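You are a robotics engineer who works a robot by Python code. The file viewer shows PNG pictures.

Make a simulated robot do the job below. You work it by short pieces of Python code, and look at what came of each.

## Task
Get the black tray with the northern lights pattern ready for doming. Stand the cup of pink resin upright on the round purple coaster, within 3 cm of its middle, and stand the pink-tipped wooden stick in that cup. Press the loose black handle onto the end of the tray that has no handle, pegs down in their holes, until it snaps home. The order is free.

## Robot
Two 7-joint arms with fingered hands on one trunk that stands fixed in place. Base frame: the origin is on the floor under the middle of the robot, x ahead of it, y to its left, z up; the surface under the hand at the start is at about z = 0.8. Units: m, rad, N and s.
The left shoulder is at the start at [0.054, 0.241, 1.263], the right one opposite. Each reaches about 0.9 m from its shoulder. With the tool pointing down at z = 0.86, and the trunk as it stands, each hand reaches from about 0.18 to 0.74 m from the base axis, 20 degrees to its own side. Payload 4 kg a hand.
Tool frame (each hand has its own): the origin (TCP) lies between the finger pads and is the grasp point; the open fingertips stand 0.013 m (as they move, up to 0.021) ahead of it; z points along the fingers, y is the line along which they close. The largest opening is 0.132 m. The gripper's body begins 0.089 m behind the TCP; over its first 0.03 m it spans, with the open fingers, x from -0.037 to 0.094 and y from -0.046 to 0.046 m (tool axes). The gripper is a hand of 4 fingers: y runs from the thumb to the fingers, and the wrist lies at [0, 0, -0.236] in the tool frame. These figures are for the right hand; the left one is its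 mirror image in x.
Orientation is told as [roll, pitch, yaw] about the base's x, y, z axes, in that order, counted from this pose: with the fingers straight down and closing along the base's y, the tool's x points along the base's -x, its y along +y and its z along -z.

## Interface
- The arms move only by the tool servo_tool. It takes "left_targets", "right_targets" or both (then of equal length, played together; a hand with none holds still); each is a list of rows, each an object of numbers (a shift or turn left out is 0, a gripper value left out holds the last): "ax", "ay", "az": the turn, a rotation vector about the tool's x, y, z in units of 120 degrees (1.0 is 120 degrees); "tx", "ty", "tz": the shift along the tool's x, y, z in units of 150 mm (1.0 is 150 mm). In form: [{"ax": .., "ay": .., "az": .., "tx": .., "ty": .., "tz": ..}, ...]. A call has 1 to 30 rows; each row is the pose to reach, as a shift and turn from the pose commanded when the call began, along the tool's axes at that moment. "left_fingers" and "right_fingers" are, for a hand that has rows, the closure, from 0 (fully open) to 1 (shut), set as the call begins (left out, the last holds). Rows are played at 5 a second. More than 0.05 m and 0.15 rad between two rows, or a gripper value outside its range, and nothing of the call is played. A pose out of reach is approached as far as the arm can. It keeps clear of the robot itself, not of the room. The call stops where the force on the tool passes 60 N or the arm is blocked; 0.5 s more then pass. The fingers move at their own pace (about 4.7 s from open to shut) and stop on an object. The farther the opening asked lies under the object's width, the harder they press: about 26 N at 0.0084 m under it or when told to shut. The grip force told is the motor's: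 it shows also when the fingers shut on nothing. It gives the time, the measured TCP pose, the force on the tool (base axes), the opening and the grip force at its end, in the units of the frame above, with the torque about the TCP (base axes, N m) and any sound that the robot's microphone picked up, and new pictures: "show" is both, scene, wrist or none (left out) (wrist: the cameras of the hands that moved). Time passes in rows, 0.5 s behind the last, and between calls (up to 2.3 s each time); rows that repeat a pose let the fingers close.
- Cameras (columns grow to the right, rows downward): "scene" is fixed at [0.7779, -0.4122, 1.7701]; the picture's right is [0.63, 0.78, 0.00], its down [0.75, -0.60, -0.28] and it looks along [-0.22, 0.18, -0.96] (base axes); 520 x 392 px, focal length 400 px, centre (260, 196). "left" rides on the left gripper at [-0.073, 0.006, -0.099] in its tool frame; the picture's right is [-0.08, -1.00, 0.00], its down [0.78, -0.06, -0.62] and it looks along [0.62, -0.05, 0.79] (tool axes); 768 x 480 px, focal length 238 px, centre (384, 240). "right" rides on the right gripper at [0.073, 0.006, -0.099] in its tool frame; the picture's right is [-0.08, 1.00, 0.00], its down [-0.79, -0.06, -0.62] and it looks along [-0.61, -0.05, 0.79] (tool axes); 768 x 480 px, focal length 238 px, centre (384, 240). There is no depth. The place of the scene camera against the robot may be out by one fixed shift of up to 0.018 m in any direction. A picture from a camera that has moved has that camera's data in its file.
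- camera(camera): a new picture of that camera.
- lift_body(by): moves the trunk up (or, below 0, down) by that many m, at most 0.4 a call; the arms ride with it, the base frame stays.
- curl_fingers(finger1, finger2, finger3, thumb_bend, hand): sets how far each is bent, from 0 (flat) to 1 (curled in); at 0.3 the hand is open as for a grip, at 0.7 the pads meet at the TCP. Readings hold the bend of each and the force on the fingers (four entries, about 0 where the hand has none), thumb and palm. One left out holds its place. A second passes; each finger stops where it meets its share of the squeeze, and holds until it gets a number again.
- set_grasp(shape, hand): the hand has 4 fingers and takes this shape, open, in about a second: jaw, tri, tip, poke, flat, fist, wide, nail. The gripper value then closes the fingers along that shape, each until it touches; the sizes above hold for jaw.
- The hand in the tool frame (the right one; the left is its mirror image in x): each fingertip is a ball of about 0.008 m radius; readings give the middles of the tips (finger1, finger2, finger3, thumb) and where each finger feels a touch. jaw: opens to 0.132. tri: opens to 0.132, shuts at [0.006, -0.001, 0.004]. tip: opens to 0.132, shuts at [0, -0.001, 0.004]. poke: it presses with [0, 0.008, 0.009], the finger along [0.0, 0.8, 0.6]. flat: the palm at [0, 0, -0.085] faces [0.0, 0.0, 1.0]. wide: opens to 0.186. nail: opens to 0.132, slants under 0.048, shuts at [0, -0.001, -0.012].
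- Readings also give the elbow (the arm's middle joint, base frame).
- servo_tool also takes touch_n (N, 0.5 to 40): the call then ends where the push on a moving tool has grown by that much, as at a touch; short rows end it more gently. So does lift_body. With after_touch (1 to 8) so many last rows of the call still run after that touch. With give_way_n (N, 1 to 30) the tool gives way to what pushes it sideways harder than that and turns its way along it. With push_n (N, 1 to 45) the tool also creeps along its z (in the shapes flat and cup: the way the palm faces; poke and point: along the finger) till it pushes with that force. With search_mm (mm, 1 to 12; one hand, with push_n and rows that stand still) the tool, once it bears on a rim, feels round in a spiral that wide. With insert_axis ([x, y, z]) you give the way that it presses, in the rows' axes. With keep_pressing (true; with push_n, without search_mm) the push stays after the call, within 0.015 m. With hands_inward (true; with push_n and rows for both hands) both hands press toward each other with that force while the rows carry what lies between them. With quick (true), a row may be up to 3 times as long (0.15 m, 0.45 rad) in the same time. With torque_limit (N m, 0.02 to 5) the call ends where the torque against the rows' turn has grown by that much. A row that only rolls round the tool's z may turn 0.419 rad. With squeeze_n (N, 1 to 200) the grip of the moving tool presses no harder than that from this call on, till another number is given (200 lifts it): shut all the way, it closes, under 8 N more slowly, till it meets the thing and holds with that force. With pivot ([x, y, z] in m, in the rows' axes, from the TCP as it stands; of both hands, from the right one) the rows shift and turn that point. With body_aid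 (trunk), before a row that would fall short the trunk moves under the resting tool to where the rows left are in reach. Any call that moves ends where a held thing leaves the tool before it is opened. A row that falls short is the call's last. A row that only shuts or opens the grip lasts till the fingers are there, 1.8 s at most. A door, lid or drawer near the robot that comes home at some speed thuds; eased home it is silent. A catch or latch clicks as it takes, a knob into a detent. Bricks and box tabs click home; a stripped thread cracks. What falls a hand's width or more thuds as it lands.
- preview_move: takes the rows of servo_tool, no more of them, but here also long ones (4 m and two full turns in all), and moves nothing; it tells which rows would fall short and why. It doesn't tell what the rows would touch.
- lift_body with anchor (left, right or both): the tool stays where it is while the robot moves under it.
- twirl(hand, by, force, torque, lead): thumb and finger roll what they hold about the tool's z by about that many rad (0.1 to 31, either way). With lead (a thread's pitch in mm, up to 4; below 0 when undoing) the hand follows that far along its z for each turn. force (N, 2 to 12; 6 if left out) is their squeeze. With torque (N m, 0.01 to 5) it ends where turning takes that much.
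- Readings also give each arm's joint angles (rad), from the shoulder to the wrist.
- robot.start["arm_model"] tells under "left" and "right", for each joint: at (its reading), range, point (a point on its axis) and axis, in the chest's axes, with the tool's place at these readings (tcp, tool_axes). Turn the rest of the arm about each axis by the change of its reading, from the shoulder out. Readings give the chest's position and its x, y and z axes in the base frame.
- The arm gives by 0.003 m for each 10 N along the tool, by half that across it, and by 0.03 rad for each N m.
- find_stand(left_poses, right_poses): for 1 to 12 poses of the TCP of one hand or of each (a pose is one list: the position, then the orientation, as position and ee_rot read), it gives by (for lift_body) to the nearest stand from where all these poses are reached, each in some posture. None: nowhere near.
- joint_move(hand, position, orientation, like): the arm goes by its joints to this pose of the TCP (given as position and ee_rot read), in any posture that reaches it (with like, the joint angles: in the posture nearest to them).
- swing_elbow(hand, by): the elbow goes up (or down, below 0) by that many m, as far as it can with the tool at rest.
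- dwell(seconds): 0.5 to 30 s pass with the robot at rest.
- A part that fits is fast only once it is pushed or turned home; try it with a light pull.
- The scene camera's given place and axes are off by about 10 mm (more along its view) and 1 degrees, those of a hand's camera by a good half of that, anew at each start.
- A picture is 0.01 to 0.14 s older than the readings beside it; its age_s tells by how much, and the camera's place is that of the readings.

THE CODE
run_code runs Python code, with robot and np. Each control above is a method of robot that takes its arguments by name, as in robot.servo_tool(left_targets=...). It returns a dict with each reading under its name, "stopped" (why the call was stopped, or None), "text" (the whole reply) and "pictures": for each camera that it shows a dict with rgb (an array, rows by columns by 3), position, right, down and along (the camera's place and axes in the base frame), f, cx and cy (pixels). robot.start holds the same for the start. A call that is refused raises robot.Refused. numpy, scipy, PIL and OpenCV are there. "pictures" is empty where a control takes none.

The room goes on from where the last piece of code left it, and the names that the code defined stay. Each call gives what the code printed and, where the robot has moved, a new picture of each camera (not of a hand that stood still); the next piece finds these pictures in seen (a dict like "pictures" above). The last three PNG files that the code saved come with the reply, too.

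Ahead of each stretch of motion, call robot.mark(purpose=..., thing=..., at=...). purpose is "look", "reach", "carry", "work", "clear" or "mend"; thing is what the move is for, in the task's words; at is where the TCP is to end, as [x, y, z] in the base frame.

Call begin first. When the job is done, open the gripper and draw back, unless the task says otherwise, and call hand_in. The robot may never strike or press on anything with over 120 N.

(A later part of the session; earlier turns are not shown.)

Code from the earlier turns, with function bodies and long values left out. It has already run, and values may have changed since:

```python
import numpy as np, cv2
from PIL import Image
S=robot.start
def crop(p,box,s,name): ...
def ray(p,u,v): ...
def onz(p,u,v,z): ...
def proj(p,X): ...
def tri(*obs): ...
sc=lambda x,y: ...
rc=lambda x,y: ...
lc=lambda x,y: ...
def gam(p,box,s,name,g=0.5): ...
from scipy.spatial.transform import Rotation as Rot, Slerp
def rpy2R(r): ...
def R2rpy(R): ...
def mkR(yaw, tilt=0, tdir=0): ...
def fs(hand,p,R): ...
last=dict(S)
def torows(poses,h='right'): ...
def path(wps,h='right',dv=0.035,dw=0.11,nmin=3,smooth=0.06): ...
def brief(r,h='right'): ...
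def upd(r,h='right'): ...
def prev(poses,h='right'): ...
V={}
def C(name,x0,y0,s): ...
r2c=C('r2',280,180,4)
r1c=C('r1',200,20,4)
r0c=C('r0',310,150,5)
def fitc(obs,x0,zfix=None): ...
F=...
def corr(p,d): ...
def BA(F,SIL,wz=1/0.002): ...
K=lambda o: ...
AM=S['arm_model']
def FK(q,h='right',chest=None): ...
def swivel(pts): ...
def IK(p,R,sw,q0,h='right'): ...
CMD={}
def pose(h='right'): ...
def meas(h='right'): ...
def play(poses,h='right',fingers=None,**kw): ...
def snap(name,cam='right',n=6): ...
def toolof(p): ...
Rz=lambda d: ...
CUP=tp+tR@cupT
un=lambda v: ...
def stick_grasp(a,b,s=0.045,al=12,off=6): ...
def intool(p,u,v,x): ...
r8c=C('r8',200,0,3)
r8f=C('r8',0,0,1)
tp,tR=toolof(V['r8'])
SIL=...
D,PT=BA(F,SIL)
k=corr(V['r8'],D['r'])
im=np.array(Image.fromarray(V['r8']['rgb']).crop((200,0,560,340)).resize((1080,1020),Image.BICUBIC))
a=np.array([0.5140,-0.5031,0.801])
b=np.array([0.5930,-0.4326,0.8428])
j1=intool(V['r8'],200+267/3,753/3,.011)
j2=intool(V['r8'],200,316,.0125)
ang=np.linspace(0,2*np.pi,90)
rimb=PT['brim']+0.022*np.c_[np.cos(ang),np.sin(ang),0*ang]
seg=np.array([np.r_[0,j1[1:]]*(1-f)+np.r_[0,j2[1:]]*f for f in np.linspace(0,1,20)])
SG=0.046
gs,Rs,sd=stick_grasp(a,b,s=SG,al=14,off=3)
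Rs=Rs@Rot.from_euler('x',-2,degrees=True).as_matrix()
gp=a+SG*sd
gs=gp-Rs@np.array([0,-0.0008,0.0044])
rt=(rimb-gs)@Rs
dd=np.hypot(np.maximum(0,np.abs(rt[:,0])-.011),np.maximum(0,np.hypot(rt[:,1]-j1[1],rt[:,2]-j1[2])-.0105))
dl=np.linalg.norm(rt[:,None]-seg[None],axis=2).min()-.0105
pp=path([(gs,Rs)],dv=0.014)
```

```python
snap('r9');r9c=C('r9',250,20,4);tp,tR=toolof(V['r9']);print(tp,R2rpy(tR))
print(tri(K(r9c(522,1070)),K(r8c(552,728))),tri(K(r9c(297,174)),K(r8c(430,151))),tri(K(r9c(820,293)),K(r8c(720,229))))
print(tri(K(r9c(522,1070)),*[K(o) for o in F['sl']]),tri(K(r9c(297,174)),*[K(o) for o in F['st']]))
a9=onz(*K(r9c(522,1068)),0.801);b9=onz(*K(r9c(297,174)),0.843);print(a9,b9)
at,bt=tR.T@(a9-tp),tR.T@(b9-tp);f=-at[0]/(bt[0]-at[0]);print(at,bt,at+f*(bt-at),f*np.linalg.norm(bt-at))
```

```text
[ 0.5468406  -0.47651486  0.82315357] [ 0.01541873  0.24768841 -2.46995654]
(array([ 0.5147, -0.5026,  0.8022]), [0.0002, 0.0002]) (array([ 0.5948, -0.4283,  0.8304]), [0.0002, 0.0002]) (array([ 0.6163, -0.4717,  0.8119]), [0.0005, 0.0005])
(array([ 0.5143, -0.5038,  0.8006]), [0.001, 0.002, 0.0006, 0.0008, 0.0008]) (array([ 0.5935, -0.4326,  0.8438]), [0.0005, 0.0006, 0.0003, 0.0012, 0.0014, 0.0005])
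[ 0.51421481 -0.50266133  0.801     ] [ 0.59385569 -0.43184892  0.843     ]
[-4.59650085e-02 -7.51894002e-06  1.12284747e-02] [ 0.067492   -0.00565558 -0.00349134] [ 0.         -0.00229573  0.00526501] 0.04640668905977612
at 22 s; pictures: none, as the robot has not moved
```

```python
CMD['right']=(tp,tR)
g=tp+tR@np.array([0,-0.0016,0.0005])
r=play([(g,tR)]*6,fingers=1.0,squeeze_n=3)
snap('r10');gam(V['r10'],(250,20,490,320),4,'a.png',0.7)
```

```text
stopped: None clock 23.6
  position [0.5452, -0.4767, 0.8229]
  ee_rot [0.016, 0.25, -2.467]
  contact_force [0.8, 0.4, -0.2]
  moment [0.0, 0.01, 0.0]
  gripper_width 0.0048
  grip_force 3.1
  bend [0.07, 0.68, 0.09, 0.68]
  finger forces [0.0, 3.9, 0.0, 0.1, 3.9, 0.0]
  fingertips [[0.0233, 0.0965, -0.0065], [-0.0002, 0.0118, 0.0068], [-0.0234, 0.0953, -0.006], [0.0004, -0.0131, 0.0045]]
  joint angles [2.595, -0.023, -0.941, 1.897, -1.836, 1.028, 2.409]
  elbow [0.4465, -0.2571, 1.2402]
  + right_mean force [-0.29, -0.01, -0.1]
  + right_touch [None, [-0.0002, 0.0057, 0.0045], None, [0.0006, -0.0056, 0.0042]]
  + right joints allow a turn about the tool's z of [0.524, -5.76]
  + stops so far 1, the hardest at 75 N
at 24 s; pictures: scene, right, a.png
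```

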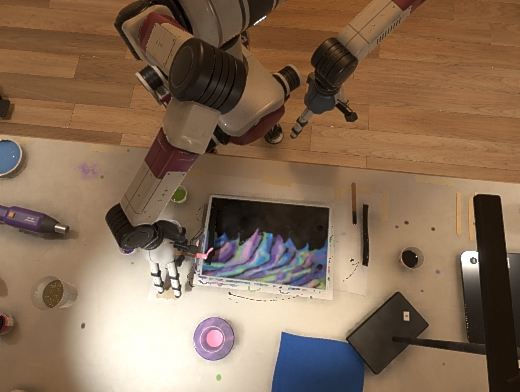

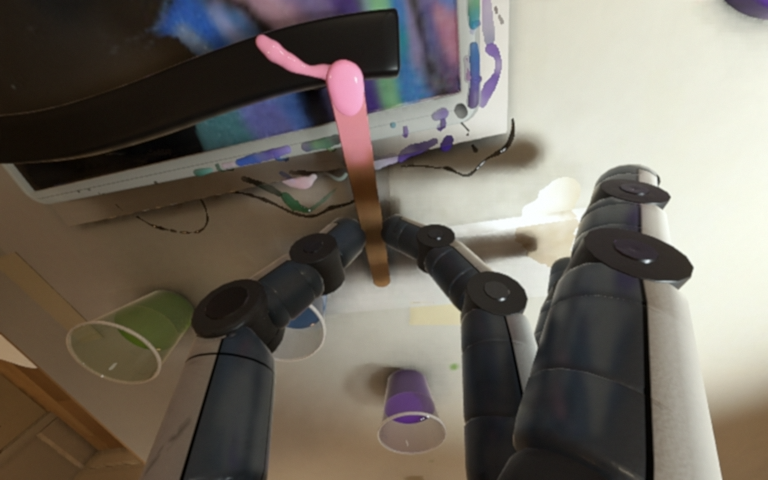

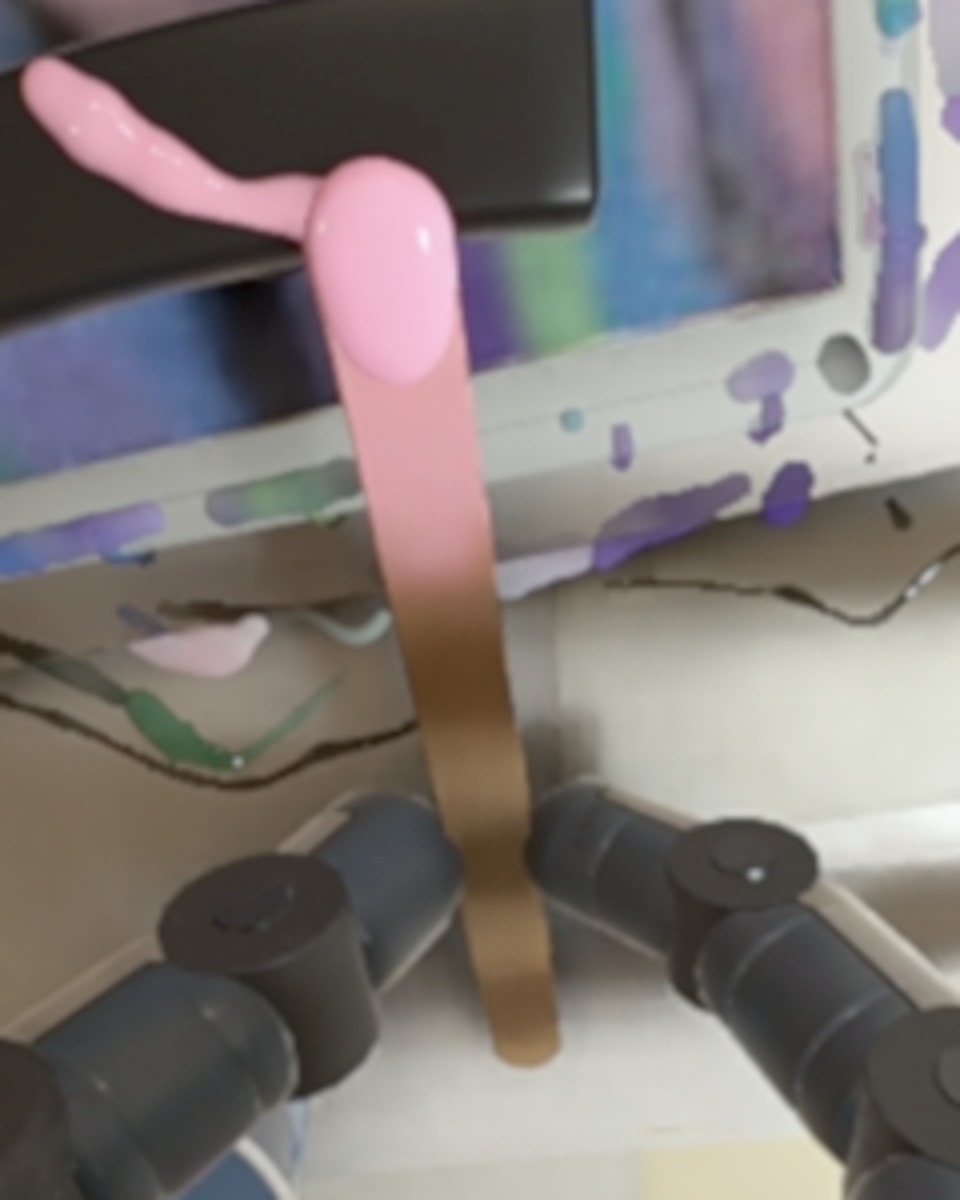

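```python
tp,tR=toolof(V['r10']);CMD['right']=(tp,tR)
q=np.array(last['right_joint angles']);print('sw',swivel(FK(q)[2]))
r7f=C('r7',0,0,1)
print('cup',fitc([K(r7f(*z)) for z in [(304.5,249),(429.5,250),(367,208),(368,290.5)]],[.75,-.536,.855,.027],0.855))
for az in (0,-15,-30,-45,-60,-75):
    Rr=mkR(az,66,az);rp=np.array([CUP[0]+0.024*np.cos(np.radians(az)),CUP[1]+0.024*np.sin(np.radians(az)),0.869])
    print('az',az,round(np.degrees(Rot.from_matrix(tR.T@Rr).magnitude())))
    for sw in (-20,-45,-70,-95):
        o=[]
        for dz in (0.06,0):
            x,e_,m=IK(rp+[0,0,dz],Rr,sw,[2.3,0,-1,1.5,-1.5,0.3,1.0]);o.append((x.tolist(),m,round(FK(x)[2][3][2],2)))
        print('  ',sw,o)
```

```text
sw -42.35569837147604
cup (array([ 0.7514, -0.5341,  0.8561,  0.0266]), array([ 0.0002,  0.0002, -0.0002, -0.0001]))
az 0 150
   -20 [([2.66, 0.26, -0.64, 1.61, -0.93, 0.9, -0.76], 0.3, np.float64(1.24)), ([2.54, 0.31, -0.58, 1.58, -0.83, 0.94, -0.87], 0.43, np.float64(1.21))]
   -45 [([2.45, 0.05, -0.93, 1.61, -0.76, 1.15, -0.51], 0.45, np.float64(1.19)), ([2.34, 0.09, -0.86, 1.58, -0.67, 1.16, -0.6], 0.49, np.float64(1.16))]
   -70 [([2.18, -0.09, -1.25, 1.61, -0.56, 1.35, -0.24], 0.31, np.float64(1.11)), ([2.09, -0.07, -1.18, 1.58, -0.46, 1.33, -0.32], 0.33, np.float64(1.08))]
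   -95 [([1.88, -0.14, -1.6, 1.61, -0.31, 1.49, 0.06], 0.26, np.float64(1.02)), ([1.79, -0.13, -1.53, 1.58, -0.22, 1.44, -0.01], 0.27, np.float64(0.99))]
az -15 139
   -20 [([2.69, 0.16, -0.59, 1.71, -0.56, 0.72, -0.9], 0.28, np.float64(1.26)), ([2.56, 0.21, -0.54, 1.68, -0.45, 0.8, -1.0], 0.41, np.float64(1.22))]
   -45 [([2.47, -0.07, -0.88, 1.71, -0.56, 0.91, -0.5], 0.33, np.float64(1.2)), ([2.36, -0.03, -0.83, 1.68, -0.43, 0.94, -0.6], 0.37, np.float64(1.16))]
   -70 [([2.2, -0.23, -1.23, 1.71, -0.48, 1.08, -0.15], 0.17, np.float64(1.12)), ([2.1, -0.2, -1.16, 1.68, -0.35, 1.07, -0.24], 0.2, np.float64(1.08))]
   -95 [([1.87, -0.28, -1.61, 1.71, -0.35, 1.22, 0.19], 0.13, np.float64(1.02)), ([1.79, -0.27, -1.55, 1.68, -0.22, 1.17, 0.12], 0.13, np.float64(0.99))]
az -30 129
   -20 [([2.69, 0.08, -0.52, 1.73, -3.21, -0.56, 2.0], -0.35, np.float64(1.26)), ([2.55, 0.12, -0.48, 1.7, -3.14, -0.65, 1.94], -0.28, np.float64(1.22))]
   -45 [([2.49, -0.17, -0.83, 1.73, -0.32, 0.62, -0.53], 0.23, np.float64(1.21)), ([2.37, -0.14, -0.79, 1.7, -0.16, 0.68, -0.65], 0.27, np.float64(1.17))]
   -70 [([2.21, -0.34, -1.2, 1.73, -0.44, 0.75, -0.03], 0.06, np.float64(1.12)), ([2.1, -0.32, -1.15, 1.7, -0.26, 0.75, -0.14], 0.09, np.float64(1.08))]
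   -95 [([1.87, -0.39, -1.62, 1.73, -0.45, 0.9, 0.39], 0.01, np.float64(1.02)), ([1.78, -0.38, -1.57, 1.7, -0.31, 0.85, 0.31], 0.02, np.float64(0.99))]
az -45 118
   -20 [([2.66, 0.01, -0.46, 1.67, 0.62, 0.45, -1.62], 0.31, np.float64(1.25)), ([2.53, 0.04, -0.43, 1.64, -2.54, -0.55, 1.59], 0.32, np.float64(1.21))]
   -45 [([2.48, -0.24, -0.79, 1.67, 0.12, 0.32, -0.77], 0.16, np.float64(1.2)), ([2.36, -0.21, -0.75, 1.64, 0.29, 0.4, -0.89], 0.19, np.float64(1.16))]
   -70 [([2.21, -0.41, -1.18, 1.67, -0.51, 0.4, 0.19], -0.01, np.float64(1.12)), ([2.1, -0.39, -1.14, 1.64, -0.24, 0.39, -0.01], 0.01, np.float64(1.08))]
   -95 [([1.87, -0.46, -1.64, 1.67, -0.74, 0.6, 0.76], -0.06, np.float64(1.02)), ([1.77, -0.45, -1.59, 1.64, -0.58, 0.53, 0.68], -0.05, np.float64(0.99))]
az -60 109
   -20 [([2.61, -0.03, -0.41, 1.54, -1.75, -0.52, 0.95], 0.36, np.float64(1.24)), ([2.48, -0.0, -0.39, 1.5, -1.85, -0.57, 1.1], 0.4, np.float64(1.2))]
   -45 [([2.45, -0.27, -0.76, 1.54, -1.48, -0.21, 0.99], 0.13, np.float64(1.19)), ([2.33, -0.25, -0.74, 1.5, -1.68, -0.27, 1.25], 0.16, np.float64(1.15))]
   -70 [([2.19, -0.43, -1.18, 1.54, -1.84, 0.12, 1.64], -0.03, np.float64(1.11)), ([2.08, -0.41, -1.15, 1.5, -1.71, 0.04, 1.6], -0.01, np.float64(1.08))]
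   -95 [([1.87, -0.48, -1.65, 1.54, -1.45, 0.43, 1.56], -0.08, np.float64(1.02)), ([1.77, -0.47, -1.61, 1.5, -1.41, 0.35, 1.61], -0.07, np.float64(0.99))]
az -75 100
   -20 [([2.52, -0.03, -0.39, 1.33, -1.24, -0.74, 0.6], 0.37, np.float64(1.21)), ([2.4, -0.02, -0.37, 1.29, -1.31, -0.75, 0.72], 0.38, np.float64(1.17))]
   -45 [([2.38, -0.25, -0.76, 1.33, -0.69, -0.51, 0.33], 0.15, np.float64(1.17)), ([2.27, -0.23, -0.74, 1.29, -0.78, -0.51, 0.49], 0.17, np.float64(1.13))]
   -70 [([2.16, -0.4, -1.19, 1.33, -2.96, 0.44, 2.88], -0.1, np.float64(1.1)), ([2.05, -0.38, -1.17, 1.29, 0.08, -0.41, -0.08], 0.03, np.float64(1.07))]
   -95 [([1.88, -0.43, -1.65, 1.33, -2.2, 0.59, 2.4], -0.03, np.float64(1.03)), ([1.79, -0.42, -1.63, 1.29, -2.25, 0.54, 2.53], -0.02, np.float64(1.0))]
at 24 s; pictures: none, as the robot has not moved
```

```python
CUPC=np.array([0.7510,-0.5350])
tipT=np.array([0.0675,-0.001,-0.005]);endT=np.array([-0.046,0,0.0105])
az=-60;hd=np.array([np.cos(np.radians(az)),np.sin(np.radians(az)),0]);Rr=mkR(az,66,az)
preT=np.r_[CUPC,0.876]+0.006*hd-Rr@tipT;finT=np.r_[CUPC,0.810]-0.010*hd-Rr@tipT;print(preT,finT)
lift=tp+[0.015,-0.008,0.07]
q1,_,m1=IK(lift,tR,-42,q);q2,_,m2=IK(preT,Rr,-12,[2.61,-0.03,-0.41,1.54,-1.75,-0.52,0.95]);print(q1,m1,q2,m2)
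low=9
for f in np.linspace(0,1,9):
    p_,R_,pts=FK(q1+(q2-q1)*f);W=[p_+R_@np.array(v) for v in (tipT,endT,[0.094,0,-0.089],[0.023,0.1,-0.006],[-0.023,0.1,-0.006])]
    low=min(low,min(w[2] for w in W));print(np.round(p_,3),'tip',np.round(W[0],3),[round(w[2],3) for w in W[1:]],np.round(pts[3],2))
assert low>0.865 and min(m1,m2)>0.1
robot.mark(purpose='carry',thing='pink-tipped wooden stick',at=finT.tolist())
r=play(path([(tp+[0.002,0,0.025],tR),(lift,tR)],dv=0.02))
if r['right_finger forces'][1]>1.5 and not r['stopped']:
    r=upd(robot.joint_move(hand='right',position=preT.tolist(),orientation=R2rpy(Rr).tolist(),like=q2.tolist()));CMD['right']=(preT,Rr)
snap('r11');gam(V['r11'],(230,0,510,310),4,'a.png',0.8)
```

```text
[ 0.77087725 -0.56742841  0.93563064] [ 0.76287725 -0.553572    0.86963064]
[ 2.7  -0.05 -1.01  1.81 -2.    1.13  2.57] 0.27 [ 2.63  0.08 -0.32  1.49 -1.78 -0.6   0.85] 0.34
[ 0.559 -0.486  0.894] tip [ 0.609 -0.445  0.916] [np.float64(0.873), np.float64(1.004), np.float64(0.908), np.float64(0.896)] [ 0.43 -0.25  1.27]
[ 0.595 -0.508  0.877] tip [ 0.633 -0.455  0.892] [np.float64(0.86), np.float64(0.978), np.float64(0.907), np.float64(0.9)] [ 0.43 -0.25  1.27]
[ 0.631 -0.527  0.867] tip [ 0.657 -0.465  0.872] [np.float64(0.857), np.float64(0.952), np.float64(0.908), np.float64(0.908)] [ 0.43 -0.26  1.26]
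[ 0.666 -0.543  0.865] tip [ 0.681 -0.477  0.857] [np.float64(0.864), np.float64(0.927), np.float64(0.909), np.float64(0.917)] [ 0.44 -0.26  1.26]
[ 0.699 -0.554  0.869] tip [ 0.704 -0.49   0.847] [np.float64(0.878), np.float64(0.906), np.float64(0.91), np.float64(0.927)] [ 0.44 -0.27  1.26]
[ 0.726 -0.562  0.879] tip [ 0.725 -0.504  0.844] [np.float64(0.897), np.float64(0.89), np.float64(0.911), np.float64(0.937)] [ 0.44 -0.27  1.25]
[ 0.748 -0.567  0.894] tip [ 0.74  -0.518  0.848] [np.float64(0.921), np.float64(0.881), np.float64(0.911), np.float64(0.944)] [ 0.44 -0.27  1.25]
[ 0.762 -0.569  0.912] tip [ 0.75  -0.531  0.858] [np.float64(0.946), np.float64(0.879), np.float64(0.912), np.float64(0.951)] [ 0.44 -0.28  1.24]
[ 0.769 -0.568  0.933] tip [ 0.751 -0.541  0.873] [np.float64(0.971), np.float64(0.884), np.float64(0.914), np.float64(0.956)] [ 0.45 -0.28  1.24]
Traceback (most recent call last):
  File "code29", line 12, in <module>
    assert low>0.865 and min(m1,m2)>0.1
           ^^^^^^^^^^^^^^^^^^^^^^^^^^^^
AssertionError
at 24 s; pictures: none, as the robot has not moved
```

```python
preT=np.r_[CUPC,0.895]+0.006*hd-Rr@tipT
lift=tp+[0.035,-0.015,0.115]
q1,_,m1=IK(lift,tR,-42,q);q2,_,m2=IK(preT,Rr,-12,[2.61,-0.03,-0.41,1.54,-1.75,-0.52,0.95]);print(q1,m1,q2,m2)
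def lowest(q1,q2):
    low=9
    for f in np.linspace(0,1,15):
        p_,R_,pts=FK(q1+(q2-q1)*f);low=min([low]+[(p_+R_@np.array(v))[2] for v in (tipT,endT,[0.094,0,-0.089],[0.023,0.1,-0.006],[-0.023,0.1,-0.006])])
    return low
print(lowest(q1,q2))
pp=path([(tp+[0.002,0,0.025],tR),(lift,tR)],dv=0.028)
t=robot.preview_move(right_targets=torows(pp))['text'];print(t)
assert lowest(q1,q2)>0.868 and min(m1,m2)>0.1 and t.startswith('every')
robot.mark(purpose='carry',thing='pink-tipped wooden stick',at=finT.tolist())
r=play(pp)
if r['right_finger forces'][1]>1.5 and not r['stopped'] and lowest(np.array(r['right_joint angles']),q2)>0.865:
    r=upd(robot.joint_move(hand='right',position=preT.tolist(),orientation=R2rpy(Rr).tolist(),like=q2.tolist()));CMD['right']=(preT,Rr)
snap('r11');gam(V['r11'],(230,0,510,310),4,'a.png',0.8)
```

```text
[ 2.74 -0.05 -1.04  1.69 -2.08  1.22  2.69] 0.23 [ 2.67  0.07 -0.33  1.49 -1.74 -0.59  0.79] 0.3
0.8826874644635041
every row is in reach
right fingertips at the last pose, as now bent (base frame): [[0.655, -0.552, 0.951], [0.588, -0.499, 0.932], [0.62, -0.579, 0.939], [0.573, -0.48, 0.933]]
stopped: None clock 25.5
  position [0.5798, -0.4899, 0.9374]
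  ee_rot [0.016, 0.25, -2.467]
  contact_force [-0.8, 0.9, -0.2]
  moment [-0.01, 0.01, 0.04]
  gripper_width 0.0047
  grip_force 2.7
  bend [0.09, 0.68, 0.11, 0.68]
  finger forces [0.0, 3.7, 0.1, 0.0, 3.8, 0.0]
  fingertips [[0.023, 0.0934, -0.0043], [-0.0002, 0.0118, 0.0068], [-0.0229, 0.0927, -0.004], [0.0004, -0.0131, 0.0045]]
  joint angles [2.658, -0.091, -1.126, 1.693, -1.993, 1.299, 2.644]
  elbow [0.4334, -0.2367, 1.2654]
  + right_touch [None, [-0.0003, 0.0051, 0.0045], None, [0.0001, -0.0052, 0.0041]]
  + right joints allow a turn about the tool's z of [0.349, -5.934]
  + stops so far 1, the hardest at 75 N
Traceback (most recent call last):
  File "code30", line 17, in <module>
    r=upd(robot.joint_move(hand='right',position=preT.tolist(),orientation=R2rpy(Rr).tolist(),like=q2.tolist()));CMD['right']=(preT,Rr)
          ~~~~~~~~~~~~~~~~^^^^^^^^^^^^^^^^^^^^^^^^^^^^^^^^^^^^^^^^^^^^^^^^^^^^^^^^^^^^^^^^^^^^^^^^^^^^^^^^^^^^^
Refused: it found no way there; nothing moved
at 26 s; pictures: scene, right
```

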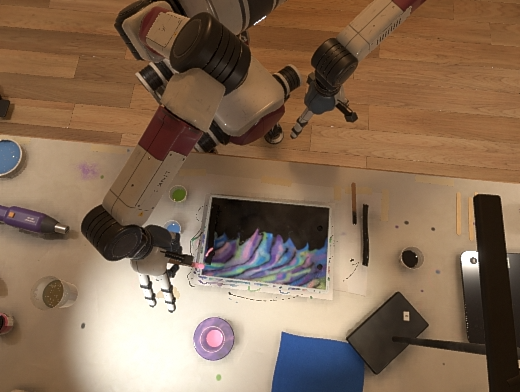

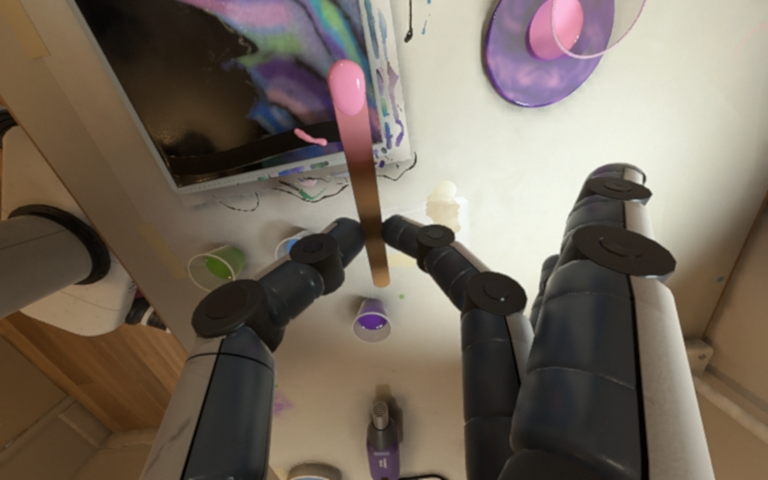

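```python
snap('r11')
rg=np.array(AM['right']['range'])
def jac(q):
    p,R,_=FK(q);J=np.zeros((6,7))
    for i in range(7):
        d=np.zeros(7);d[i]=1e-5;p2,R2,_=FK(q+d);J[:3,i]=(p2-p)/1e-5;J[3:,i]=Rot.from_matrix(R2@R.T).as_rotvec()/1e-5
    return p,R,J
def sim(q,poses,kn=0.0):
    q=np.array(q,float);out=[]
    for P_,R_ in poses:
        for it in range(4):
            p,R,J=jac(q);e=np.r_[P_-p,Rot.from_matrix(R_@R.T).as_rotvec()];Jp=J.T@np.linalg.inv(J@J.T+1e-5*np.eye(6))
            q=np.clip(q+Jp@e+(np.eye(7)-Jp@J)@(kn*(rg.mean(1)-q)),rg[:,0],rg[:,1])
        out.append(q.copy())
    return np.array(out)
def lin(A,B,n):
    s=Slerp([0,1],Rot.from_matrix([A[1],B[1]]));return [(A[0]+(B[0]-A[0])*f,s(f).as_matrix()) for f in np.linspace(0,1,n+1)[1:]]
qa=[2.958,-0.286,-0.386,2.093,-2.234,0.632,0.552];qb=[2.293,0.182,-0.888,0.731,-2.337,1.239,1.724];qc=[2.632,0.002,-1.014,1.855,-1.93,1.152,2.457];qd=[2.595,-0.023,-0.941,1.897,-1.836,1.028,2.409];qe=last['right_joint angles']
for kn in (0,0.002):
    for A,B,n in((qa,qb,18),(qb,qc,19),(qd,qe,7)): print(kn,np.round(sim(A,lin(FK(A),FK(B),n),kn)[-1]-B,2))
for az in (-20,-30,-45,-60,-70):
    hd=np.array([np.cos(np.radians(az)),np.sin(np.radians(az)),0]);Rr=mkR(az,66,az)
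    preT=np.r_[CUPC,0.876]+0.006*hd-Rr@tipT;finT=np.r_[CUPC,0.810]-0.010*hd-Rr@tipT
    pp=path([(preT,Rr)],dw=0.125);full=pp+lin((preT,Rr),(finT,Rr),4)
    print(az);prev(full)
    for kn in (0,0.002):
        Q=sim(qe,full,kn);print('   ',np.round(Q[-1],2),'sw',round(swivel(FK(Q[-1])[2])),'max step',np.abs(np.diff(Q,axis=0)).max().round(2),'min elbow',min(FK(x)[2][3][2] for x in Q).round(2))
```

```text
0 [-0.01 -0.01 -0.02 -0.    0.02  0.01 -0.01]
0 [ 0.02  0.01  0.02  0.   -0.02 -0.02  0.01]
0 [ 0.04  0.02  0.05  0.   -0.04 -0.04  0.02]
0.002 [-0.03 -0.02 -0.09 -0.    0.11  0.03 -0.03]
0.002 [-0.05 -0.03 -0.05 -0.    0.05  0.06 -0.02]
0.002 [ 0.02  0.01  0.02  0.   -0.02 -0.02  0.01]
-20
25 rows: every row is in reach
right fingertips at the last pose, as now bent (base frame): [[0.791, -0.447, 0.85], [0.782, -0.531, 0.867], [0.809, -0.454, 0.892], [0.772, -0.553, 0.868]]
    [ 2.1  -0.25 -1.16  1.7  -0.31  0.97 -0.21] sw -70 max step 0.28 min elbow 1.09
    [ 2.1  -0.25 -1.17  1.7  -0.31  0.97 -0.2 ] sw -71 max step 0.25 min elbow 1.08
-30
24 rows: every row is in reach
right fingertips at the last pose, as now bent (base frame): [[0.806, -0.455, 0.85], [0.782, -0.536, 0.867], [0.822, -0.466, 0.892], [0.768, -0.556, 0.868]]
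    [ 2.02 -0.36 -1.26  1.7  -0.28  0.78 -0.01] sw -77 max step 0.36 min elbow 1.06
    [ 2.01 -0.36 -1.27  1.7  -0.28  0.78 -0.  ] sw -77 max step 0.3 min elbow 1.06
-45
23 rows: every row is in reach
right fingertips at the last pose, as now bent (base frame): [[0.824, -0.472, 0.85], [0.78, -0.544, 0.867], [0.837, -0.486, 0.892], [0.762, -0.559, 0.868]]
    [ 2.56  0.12 -0.34  1.64 -2.5  -0.61  1.45] sw -13 max step 0.41 min elbow 1.2
    [ 1.96 -0.4  -1.34  1.64 -0.43  0.44  0.34] sw -81 max step 0.47 min elbow 1.04
-60
22 rows: every row is in reach
right fingertips at the last pose, as now bent (base frame): [[0.838, -0.493, 0.851], [0.776, -0.551, 0.867], [0.846, -0.51, 0.892], [0.755, -0.561, 0.868]]
    [ 2.11 -0.4  -1.12  1.5  -2.11  0.02  1.97] sw -68 max step 0.11 min elbow 1.08
    [ 2.09 -0.4  -1.14  1.5  -1.89  0.04  1.77] sw -69 max step 0.11 min elbow 1.08
-70
21 rows: every row is in reach
right fingertips at the last pose, as now bent (base frame): [[0.843, -0.508, 0.851], [0.773, -0.555, 0.867], [0.849, -0.527, 0.892], [0.75, -0.561, 0.868]]
    [ 1.9  -0.4  -1.43  1.37 -2.36  0.36  2.5 ] sw -85 max step 0.08 min elbow 1.03
    [ 1.84 -0.4  -1.54  1.37 -2.19  0.41  2.38] sw -91 max step 0.08 min elbow 1.01
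at 26 s; pictures: scene
```

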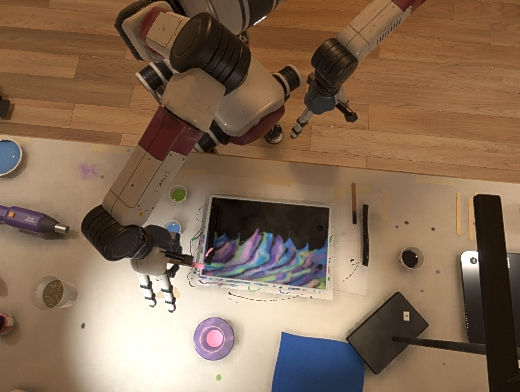

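```python
def jac(q):
    m=AM['right'];T=np.eye(4);cp,cR=np.array(last['chest position']),np.array(last['chest axes']).T;ps=[];as_=[]
    for i in range(7):
        a=AX[i];p=PX[i];ps.append(T[:3,:3]@p+T[:3,3]);as_.append(T[:3,:3]@a);th=q[i]-m['at'][i]
        Rr=np.eye(3)+np.sin(th)*KX[i]+(1-np.cos(th))*KX[i]@KX[i];E=np.eye(4);E[:3,:3]=Rr;E[:3,3]=p-Rr@p;T=T@E
    t=T[:3,:3]@m['tcp']+T[:3,3];as_=np.array(as_)
    return cp+cR@t,cR@T[:3,:3]@np.array(m['tool_axes']).T,np.vstack([cR@np.cross(as_,t-np.array(ps)).T,cR@as_.T])
AX=[un(a) for a in AM['right']['axis']];PX=np.array(AM['right']['point']);KX=[np.cross(np.eye(3),a) for a in AX]
p0,Q0=pose();res=[]
for az in (-45,-52,-60):
    hd=np.array([np.cos(np.radians(az)),np.sin(np.radians(az)),0]);Rr=mkR(az,66,az)
    preT=np.r_[CUPC,0.876]+0.006*hd-Rr@tipT;finT=np.r_[CUPC,0.810]-0.010*hd-Rr@tipT
    for ta in (-70,-55,-40,-25):
      for tt in (55,66,76):
        for yw in (-100,-70):
          for dz in (0,0.03):
            Rm=mkR(yw,tt,ta);pm=p0*0.25+preT*0.75+[0,0,dz]
            pp=path([(pm,Rm),(preT,Rr)],dw=0.125);full=pp+lin((preT,Rr),(finT,Rr),4)
            Qs=[sim(qe,full,kn) for kn in (0,0.002)]
            if all(Q[-1][5]<-0.15 for Q in Qs): res.append((round(max(np.abs(np.diff(Q,axis=0)).max() for Q in Qs),2),len(pp),az,ta,tt,yw,dz,np.round(Qs[1][-1],2).tolist()))
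for x in sorted(res)[:25]: print(x)
```

```text
(np.float64(0.15), 20, -52, -70, 66, -100, 0.03, [2.37, -0.22, -0.71, 1.59, -2.37, -0.31, 1.83])
(np.float64(0.16), 20, -52, -70, 66, -100, 0, [2.36, -0.23, -0.72, 1.59, -2.39, -0.3, 1.86])
(np.float64(0.16), 21, -52, -70, 76, -100, 0.03, [2.32, -0.27, -0.8, 1.59, -2.5, -0.26, 2.05])
(np.float64(0.17), 21, -52, -70, 76, -100, 0, [2.31, -0.28, -0.81, 1.59, -2.52, -0.26, 2.07])
(np.float64(0.17), 22, -45, -70, 76, -100, 0.03, [2.42, -0.15, -0.65, 1.64, -2.72, -0.43, 2.03])
(np.float64(0.18), 21, -45, -70, 66, -100, 0, [2.47, -0.08, -0.56, 1.64, -2.63, -0.47, 1.83])
(np.float64(0.18), 21, -45, -70, 66, -100, 0.03, [2.48, -0.06, -0.53, 1.64, -2.61, -0.49, 1.79])
(np.float64(0.18), 22, -45, -70, 76, -100, 0, [2.41, -0.16, -0.67, 1.64, -2.74, -0.42, 2.06])
(np.float64(0.2), 19, -52, -70, 55, -100, 0, [2.44, -0.13, -0.58, 1.59, -2.26, -0.4, 1.6])
(np.float64(0.2), 19, -52, -70, 55, -100, 0.03, [2.44, -0.12, -0.57, 1.59, -2.26, -0.41, 1.58])
(np.float64(0.2), 19, -52, -70, 66, -70, 0, [2.36, -0.24, -0.73, 1.59, -2.4, -0.3, 1.88])
(np.float64(0.2), 19, -52, -70, 66, -70, 0.03, [2.36, -0.23, -0.72, 1.59, -2.39, -0.3, 1.86])
(np.float64(0.2), 21, -52, -70, 76, -70, 0.03, [2.3, -0.29, -0.83, 1.59, -2.55, -0.25, 2.12])
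(np.float64(0.21), 21, -52, -70, 76, -70, 0, [2.3, -0.29, -0.83, 1.59, -2.57, -0.25, 2.14])
(np.float64(0.21), 21, -45, -55, 76, -70, 0.03, [2.51, -0.02, -0.48, 1.64, -2.57, -0.51, 1.69])
(np.float64(0.22), 22, -45, -70, 76, -70, 0.03, [2.42, -0.15, -0.64, 1.64, -2.71, -0.43, 2.01])
(np.float64(0.23), 20, -45, -70, 66, -70, 0, [2.49, -0.05, -0.52, 1.64, -2.6, -0.49, 1.77])
(np.float64(0.23), 22, -45, -70, 76, -70, 0, [2.41, -0.16, -0.66, 1.64, -2.73, -0.43, 2.05])
(np.float64(0.24), 19, -52, -70, 55, -70, 0, [2.45, -0.11, -0.55, 1.59, -2.25, -0.42, 1.55])
(np.float64(0.24), 20, -52, -55, 76, -70, 0.03, [2.43, -0.14, -0.59, 1.59, -2.27, -0.4, 1.61])
(np.float64(0.24), 20, -45, -70, 66, -70, 0.03, [2.5, -0.04, -0.51, 1.64, -2.59, -0.5, 1.73])
(np.float64(0.25), 20, -45, -70, 55, -100, 0, [2.54, 0.06, -0.4, 1.64, -2.52, -0.57, 1.54])
(np.float64(0.25), 20, -45, -70, 55, -100, 0.03, [2.55, 0.08, -0.38, 1.64, -2.51, -0.58, 1.51])
(np.float64(0.26), 19, -52, -70, 55, -70, 0.03, [2.45, -0.1, -0.54, 1.59, -2.24, -0.43, 1.54])
(np.float64(0.27), 20, -52, -55, 76, -70, 0, [2.44, -0.12, -0.57, 1.59, -2.26, -0.41, 1.58])
at 26 s; pictures: none, as the robot has not moved
```

```python
az=-52;hd=np.array([np.cos(np.radians(az)),np.sin(np.radians(az)),0]);Rr=mkR(az,66,az)
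preT=np.r_[CUPC,0.876]+0.006*hd-Rr@tipT;finT=np.r_[CUPC,0.810]-0.010*hd-Rr@tipT
pp=path([(p0*0.25+preT*0.75+[0,0,0.018],mkR(-100,58,-70)),(preT,Rr)],dw=0.125);full=pp+lin((preT,Rr),(finT,Rr),4)
print(np.round([p+R@tipT for p,R in pp][::3],3));print(np.round(sim(qe,full,0.001)[-1],2))
t=robot.preview_move(right_targets=torows(full))['text'];print(t);assert t.startswith('every')
robot.mark(purpose='carry',thing='pink-tipped wooden stick',at=finT.tolist())
r=play(pp)
snap('r12');snap('s12','scene');gam(V['r12'],(230,0,510,310),4,'a.png',0.8);crop(V['s12'],(150,280,290,392),7,'b.png')
```

```text
[[ 0.633 -0.451  0.959]
 [ 0.669 -0.457  0.952]
 [ 0.703 -0.468  0.936]
 [ 0.73  -0.486  0.918]
 [ 0.748 -0.506  0.903]
 [ 0.753 -0.525  0.887]
 [ 0.755 -0.54   0.876]]
[ 2.38 -0.21 -0.69  1.59 -2.35 -0.33  1.79]
every row is in reach
right fingertips at the last pose, as now bent (base frame): [[0.831, -0.481, 0.85], [0.778, -0.547, 0.867], [0.842, -0.497, 0.892], [0.758, -0.56, 0.868]]
stopped: None clock 30.6
  position [0.7751, -0.564, 0.9339]
  ee_rot [0.002, -1.154, -0.909]
  contact_force [0.5, -0.5, -0.2]
  moment [0.03, 0.0, 0.02]
  gripper_width 0.0037
  grip_force 2.7
  bend [0.12, 0.68, 0.13, 0.69]
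  finger forces [0.0, 3.8, 0.0, 0.1, 3.8, 0.1]
  fingertips [[0.0234, 0.0906, -0.0033], [-0.0004, 0.01, 0.0066], [-0.0231, 0.0906, -0.0044], [0.0008, -0.0129, 0.0037]]
  joint angles [1.386, -0.216, -2.386, 1.562, -0.883, 0.953, 1.592]
  elbow [0.4473, -0.1853, 0.8853]
  + right_touch [None, [-0.0002, 0.0054, 0.0052], None, [-0.0004, -0.0054, 0.005]]
  + right joints allow a turn about the tool's z of [0.524, -4.712]
  + stops so far 1, the hardest at 75 N
at 31 s; pictures: scene, right, a.png, b.png
```

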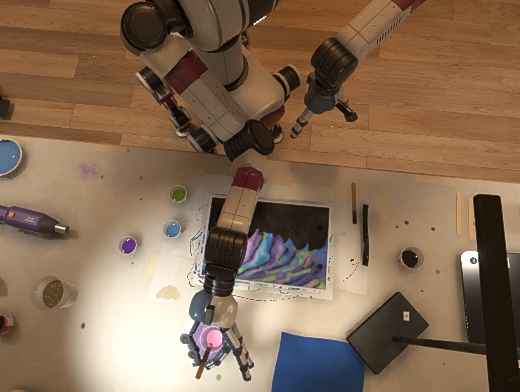

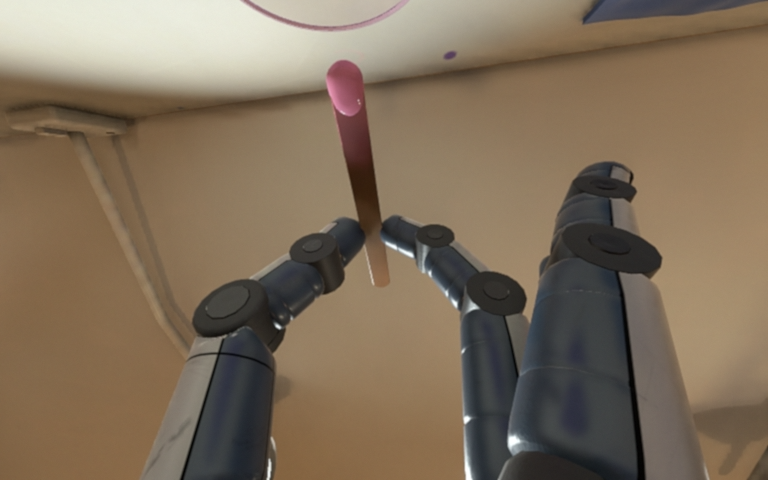

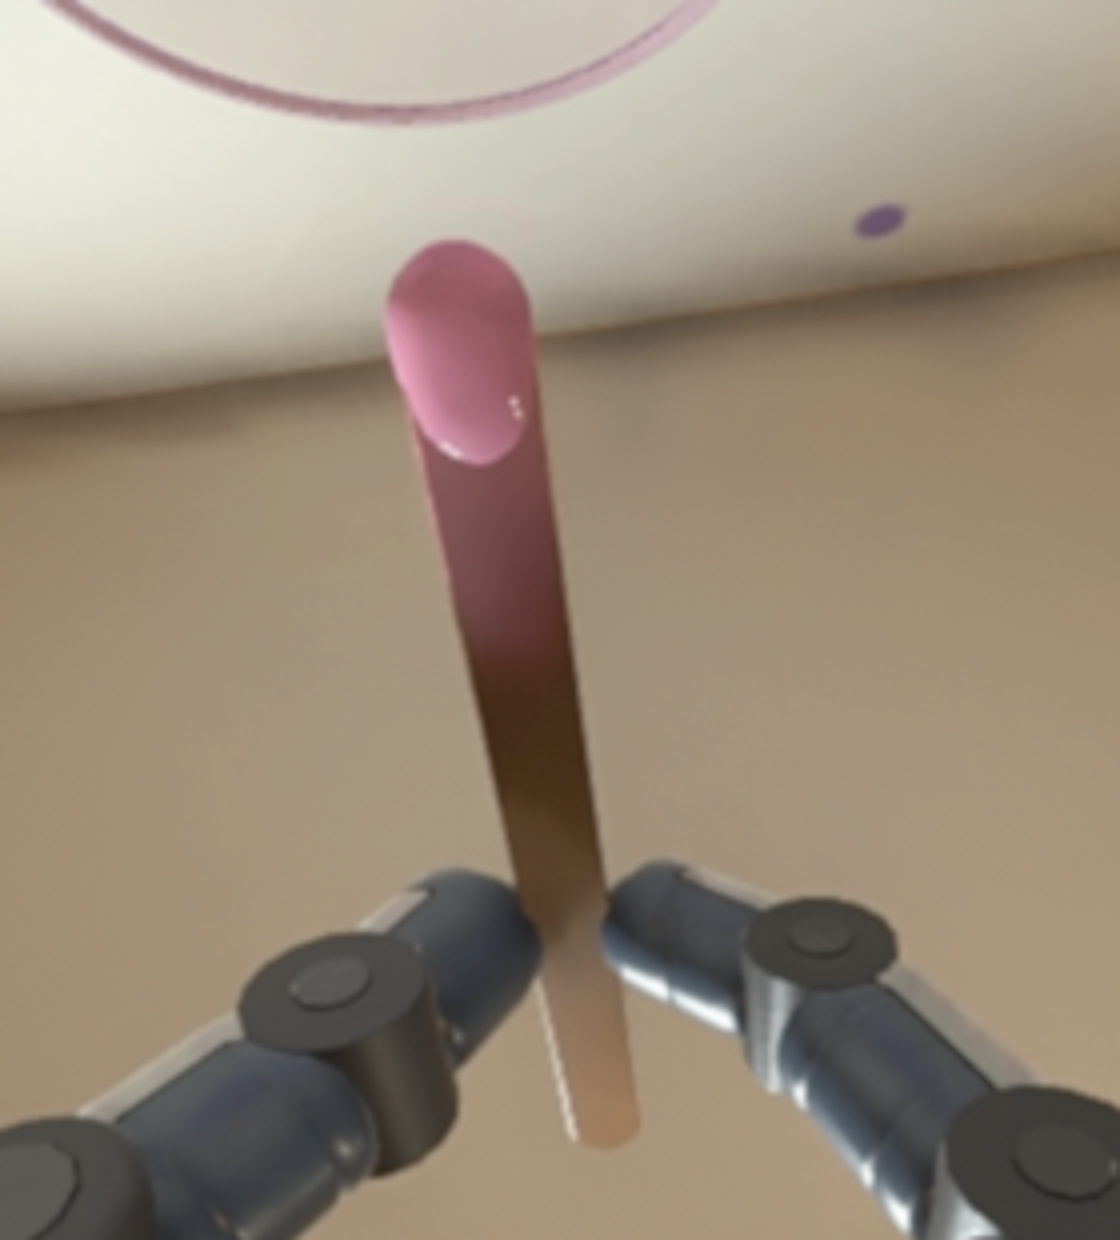

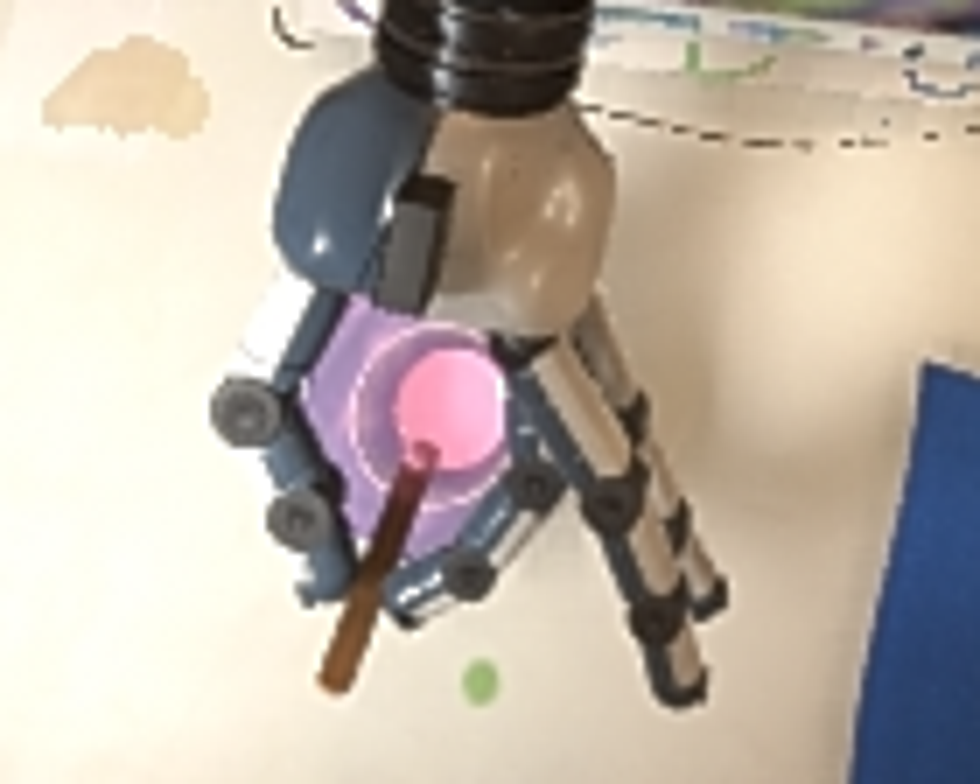

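```python
q=np.array(last['right_joint angles']);print('sw',swivel(FK(q)[2]))
print(np.round(sim(S['right_joint angles'],lin(FK(S['right_joint angles']),FK([2.663,-0.276,-0.426,1.911,-2.3,0.719,0.658]),9))[-1],2))
robot.mark(purpose='carry',thing='pink-tipped wooden stick',at=finT.tolist())
r=upd(robot.swing_elbow(hand='right',by=0.12))
print('sw',swivel(FK(last['right_joint angles'])[2]))
snap('r13');tp,tR=toolof(V['r13']);print(tp,tp+tR@tipT)
r12c=C('r12',230,0,4)
print([np.round(np.linalg.norm(onz(*K(r12c(*z)),0.855)[:2]-CUPC),4) for z in [(60,2),(220,85),(400,116),(580,80),(700,3)]])
```

```text
sw -139.19246057248768
[ 2.58 -0.4  -0.58  1.91 -2.09  0.86  0.52]
stopped: None clock 31.4
  position [0.7748, -0.564, 0.9344]
  ee_rot [0.01, -1.156, -0.915]
  contact_force [-0.5, 0.2, 0.2]
  moment [0.0, 0.0, 0.02]
  gripper_width 0.0037
  grip_force 2.9
  bend [0.12, 0.68, 0.13, 0.69]
  finger forces [0.1, 3.8, 0.0, 0.1, 3.8, 0.0]
  fingertips [[0.0234, 0.0906, -0.0033], [-0.0004, 0.01, 0.0066], [-0.0231, 0.0906, -0.0044], [0.0008, -0.0129, 0.0037]]
  joint angles [1.449, -0.274, -2.283, 1.566, -0.922, 0.883, 1.522]
  elbow [0.4535, -0.1715, 0.9038]
  + right_touch [None, [-0.0006, 0.005, 0.0048], None, [-0.0005, -0.0048, 0.005]]
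  + right hand out of reach, approached as far as the arm can row 1
  + stops so far 1, the hardest at 75 N
sw -132.2226063347026
[ 0.77553507 -0.5624521   0.93546509] [ 0.75551233 -0.53781561  0.87567895]
[np.float64(0.0269), np.float64(0.0277), np.float64(0.0285), np.float64(0.0287), np.float64(0.0287)]
at 31 s; pictures: scene
```

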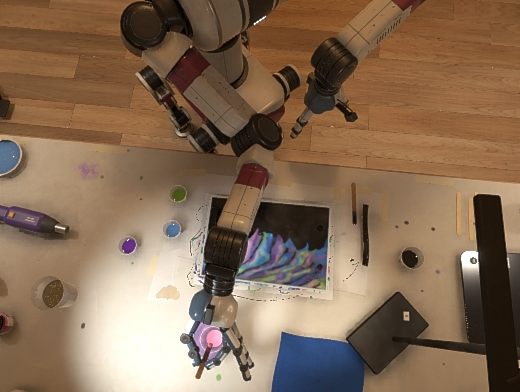

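```python
CH={-0.194:(last['chest position'],last['chest axes']),0:(S['chest position'],S['chest axes'])}
robot.mark(purpose='carry',thing='pink-tipped wooden stick',at=finT.tolist())
r=upd(robot.lift_body(by=0.085,anchor='right'))
print(r['chest position'],r['chest axes'],r['trunk travel left (down, up)'],r['left_position'])
q=np.array(last['right_joint angles']);print('sw',swivel(FK(q)[2]))
snap('r13');tp,tR=toolof(V['r13']);print(tp,tp+tR@tipT)
rg[1,0]=-0.285
Q=sim(q,lin((tp,tR),(finT,Rr),5));print(np.round(Q[-1],2),FK(Q[-1])[2][3])
```

```text
stopped: None clock 33.4
  position [0.7755, -0.5623, 0.9335]
  ee_rot [0.004, -1.154, -0.904]
  contact_force [-0.4, -0.4, -0.3]
  moment [-0.01, 0.01, 0.02]
  gripper_width 0.0037
  grip_force 3.8
  bend [0.12, 0.68, 0.13, 0.69]
  finger forces [0.1, 3.8, 0.0, 0.0, 3.8, 0.1]
  fingertips [[0.0234, 0.0906, -0.0033], [-0.0004, 0.01, 0.0066], [-0.0231, 0.0906, -0.0044], [0.0008, -0.0129, 0.0037]]
  joint angles [1.201, -0.208, -2.176, 1.196, -1.122, 0.621, 1.82]
  elbow [0.3948, -0.1965, 0.9904]
  + right_touch [None, [0.0001, 0.0056, 0.0053], None, [-0.0001, -0.0045, 0.0047]]
  + stops so far 1, the hardest at 75 N
[0.075, -0.0004, 1.1543] [[0.9852, 0.0, -0.1716], [0.0, 1.0, 0.0001], [0.1716, -0.0001, 0.9852]] [-0.165, 0.186] [0.4905, -0.0008, 0.9541]
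sw -128.54889322109264
[ 0.77563624 -0.5632545   0.93346679] [ 0.75532359 -0.53884283  0.87368622]
[ 1.11 -0.22 -2.16  1.16 -1.19  0.53  1.96] [ 0.37825562 -0.19003313  0.96196802]
at 33 s; pictures: scene, left
```

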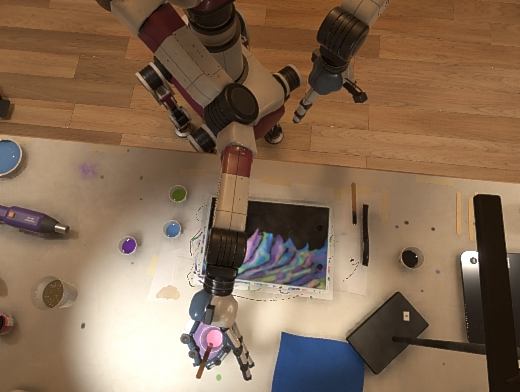

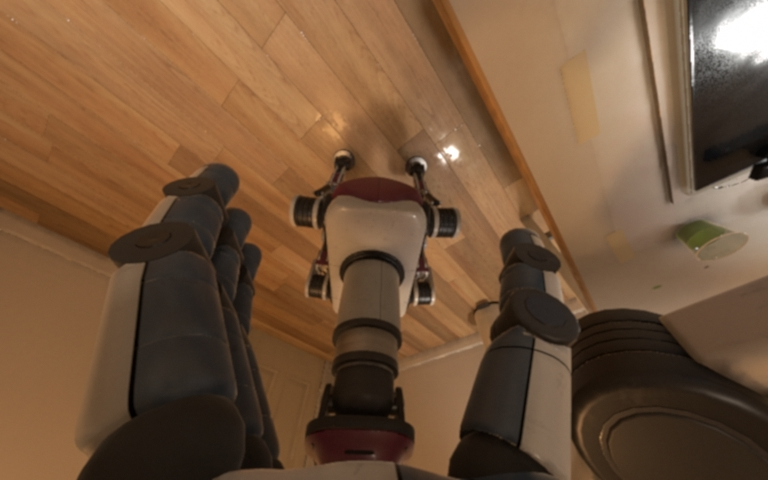

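```python
CH[-0.109]=(last['chest position'],last['chest axes'])
print('resin',fitc([K(r2c(*z)) for z in [(400,110),(425,347),(545,225),(255,225)]]+[K(r1c(*z)) for z in [(650,105),(768,110),(710,176)]],[.557,-.293,.824,.02]))
CUPC=np.array([0.7515,-0.5355])
CMD['right']=(tp,tR)
f1=np.r_[CUPC,0.818]-0.006*hd-Rr@tipT
pp=path([(f1,Rr)],dv=0.012);t=robot.preview_move(right_targets=torows(pp))['text'];print(t);assert t.startswith('every')
r=play(pp)
snap('r14');snap('s14','scene');gam(V['r14'],(200,0,540,310),3,'a.png',0.8);crop(V['s14'],(150,280,290,392),7,'b.png')
```

```text
resin (array([ 0.5618, -0.2925,  0.8188,  0.0194]), array([ 0.0005,  0.0004, -0.0017,  0.0002, -0.0006,  0.0013, -0.0002]))
every row is in reach
right fingertips at the last pose, as now bent (base frame): [[0.832, -0.489, 0.859], [0.78, -0.552, 0.877], [0.843, -0.503, 0.902], [0.76, -0.566, 0.877]]
stopped: None clock 35.1
  position [0.7664, -0.5549, 0.8795]
  ee_rot [-0.001, -1.149, -0.911]
  contact_force [0.3, -0.1, -0.4]
  moment [-0.03, -0.02, -0.01]
  gripper_width 0.0037
  grip_force 3.1
  bend [0.12, 0.68, 0.13, 0.69]
  finger forces [0.0, 3.8, 0.0, 0.0, 3.8, 0.0]
  fingertips [[0.0234, 0.0906, -0.0033], [-0.0004, 0.01, 0.0066], [-0.0231, 0.0906, -0.0044], [0.0008, -0.0129, 0.0037]]
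  joint angles [1.136, -0.223, -2.136, 1.157, -1.194, 0.536, 1.927]
  elbow [0.3848, -0.1905, 0.9695]
  + right_touch [None, [-0.0003, 0.0055, 0.0049], None, [-0.0005, -0.005, 0.0049]]
  + right joints allow a turn about the tool's z of [1.222, -5.061]
  + stops so far 1, the hardest at 75 N
at 35 s; pictures: scene, right, a.png, b.png
```

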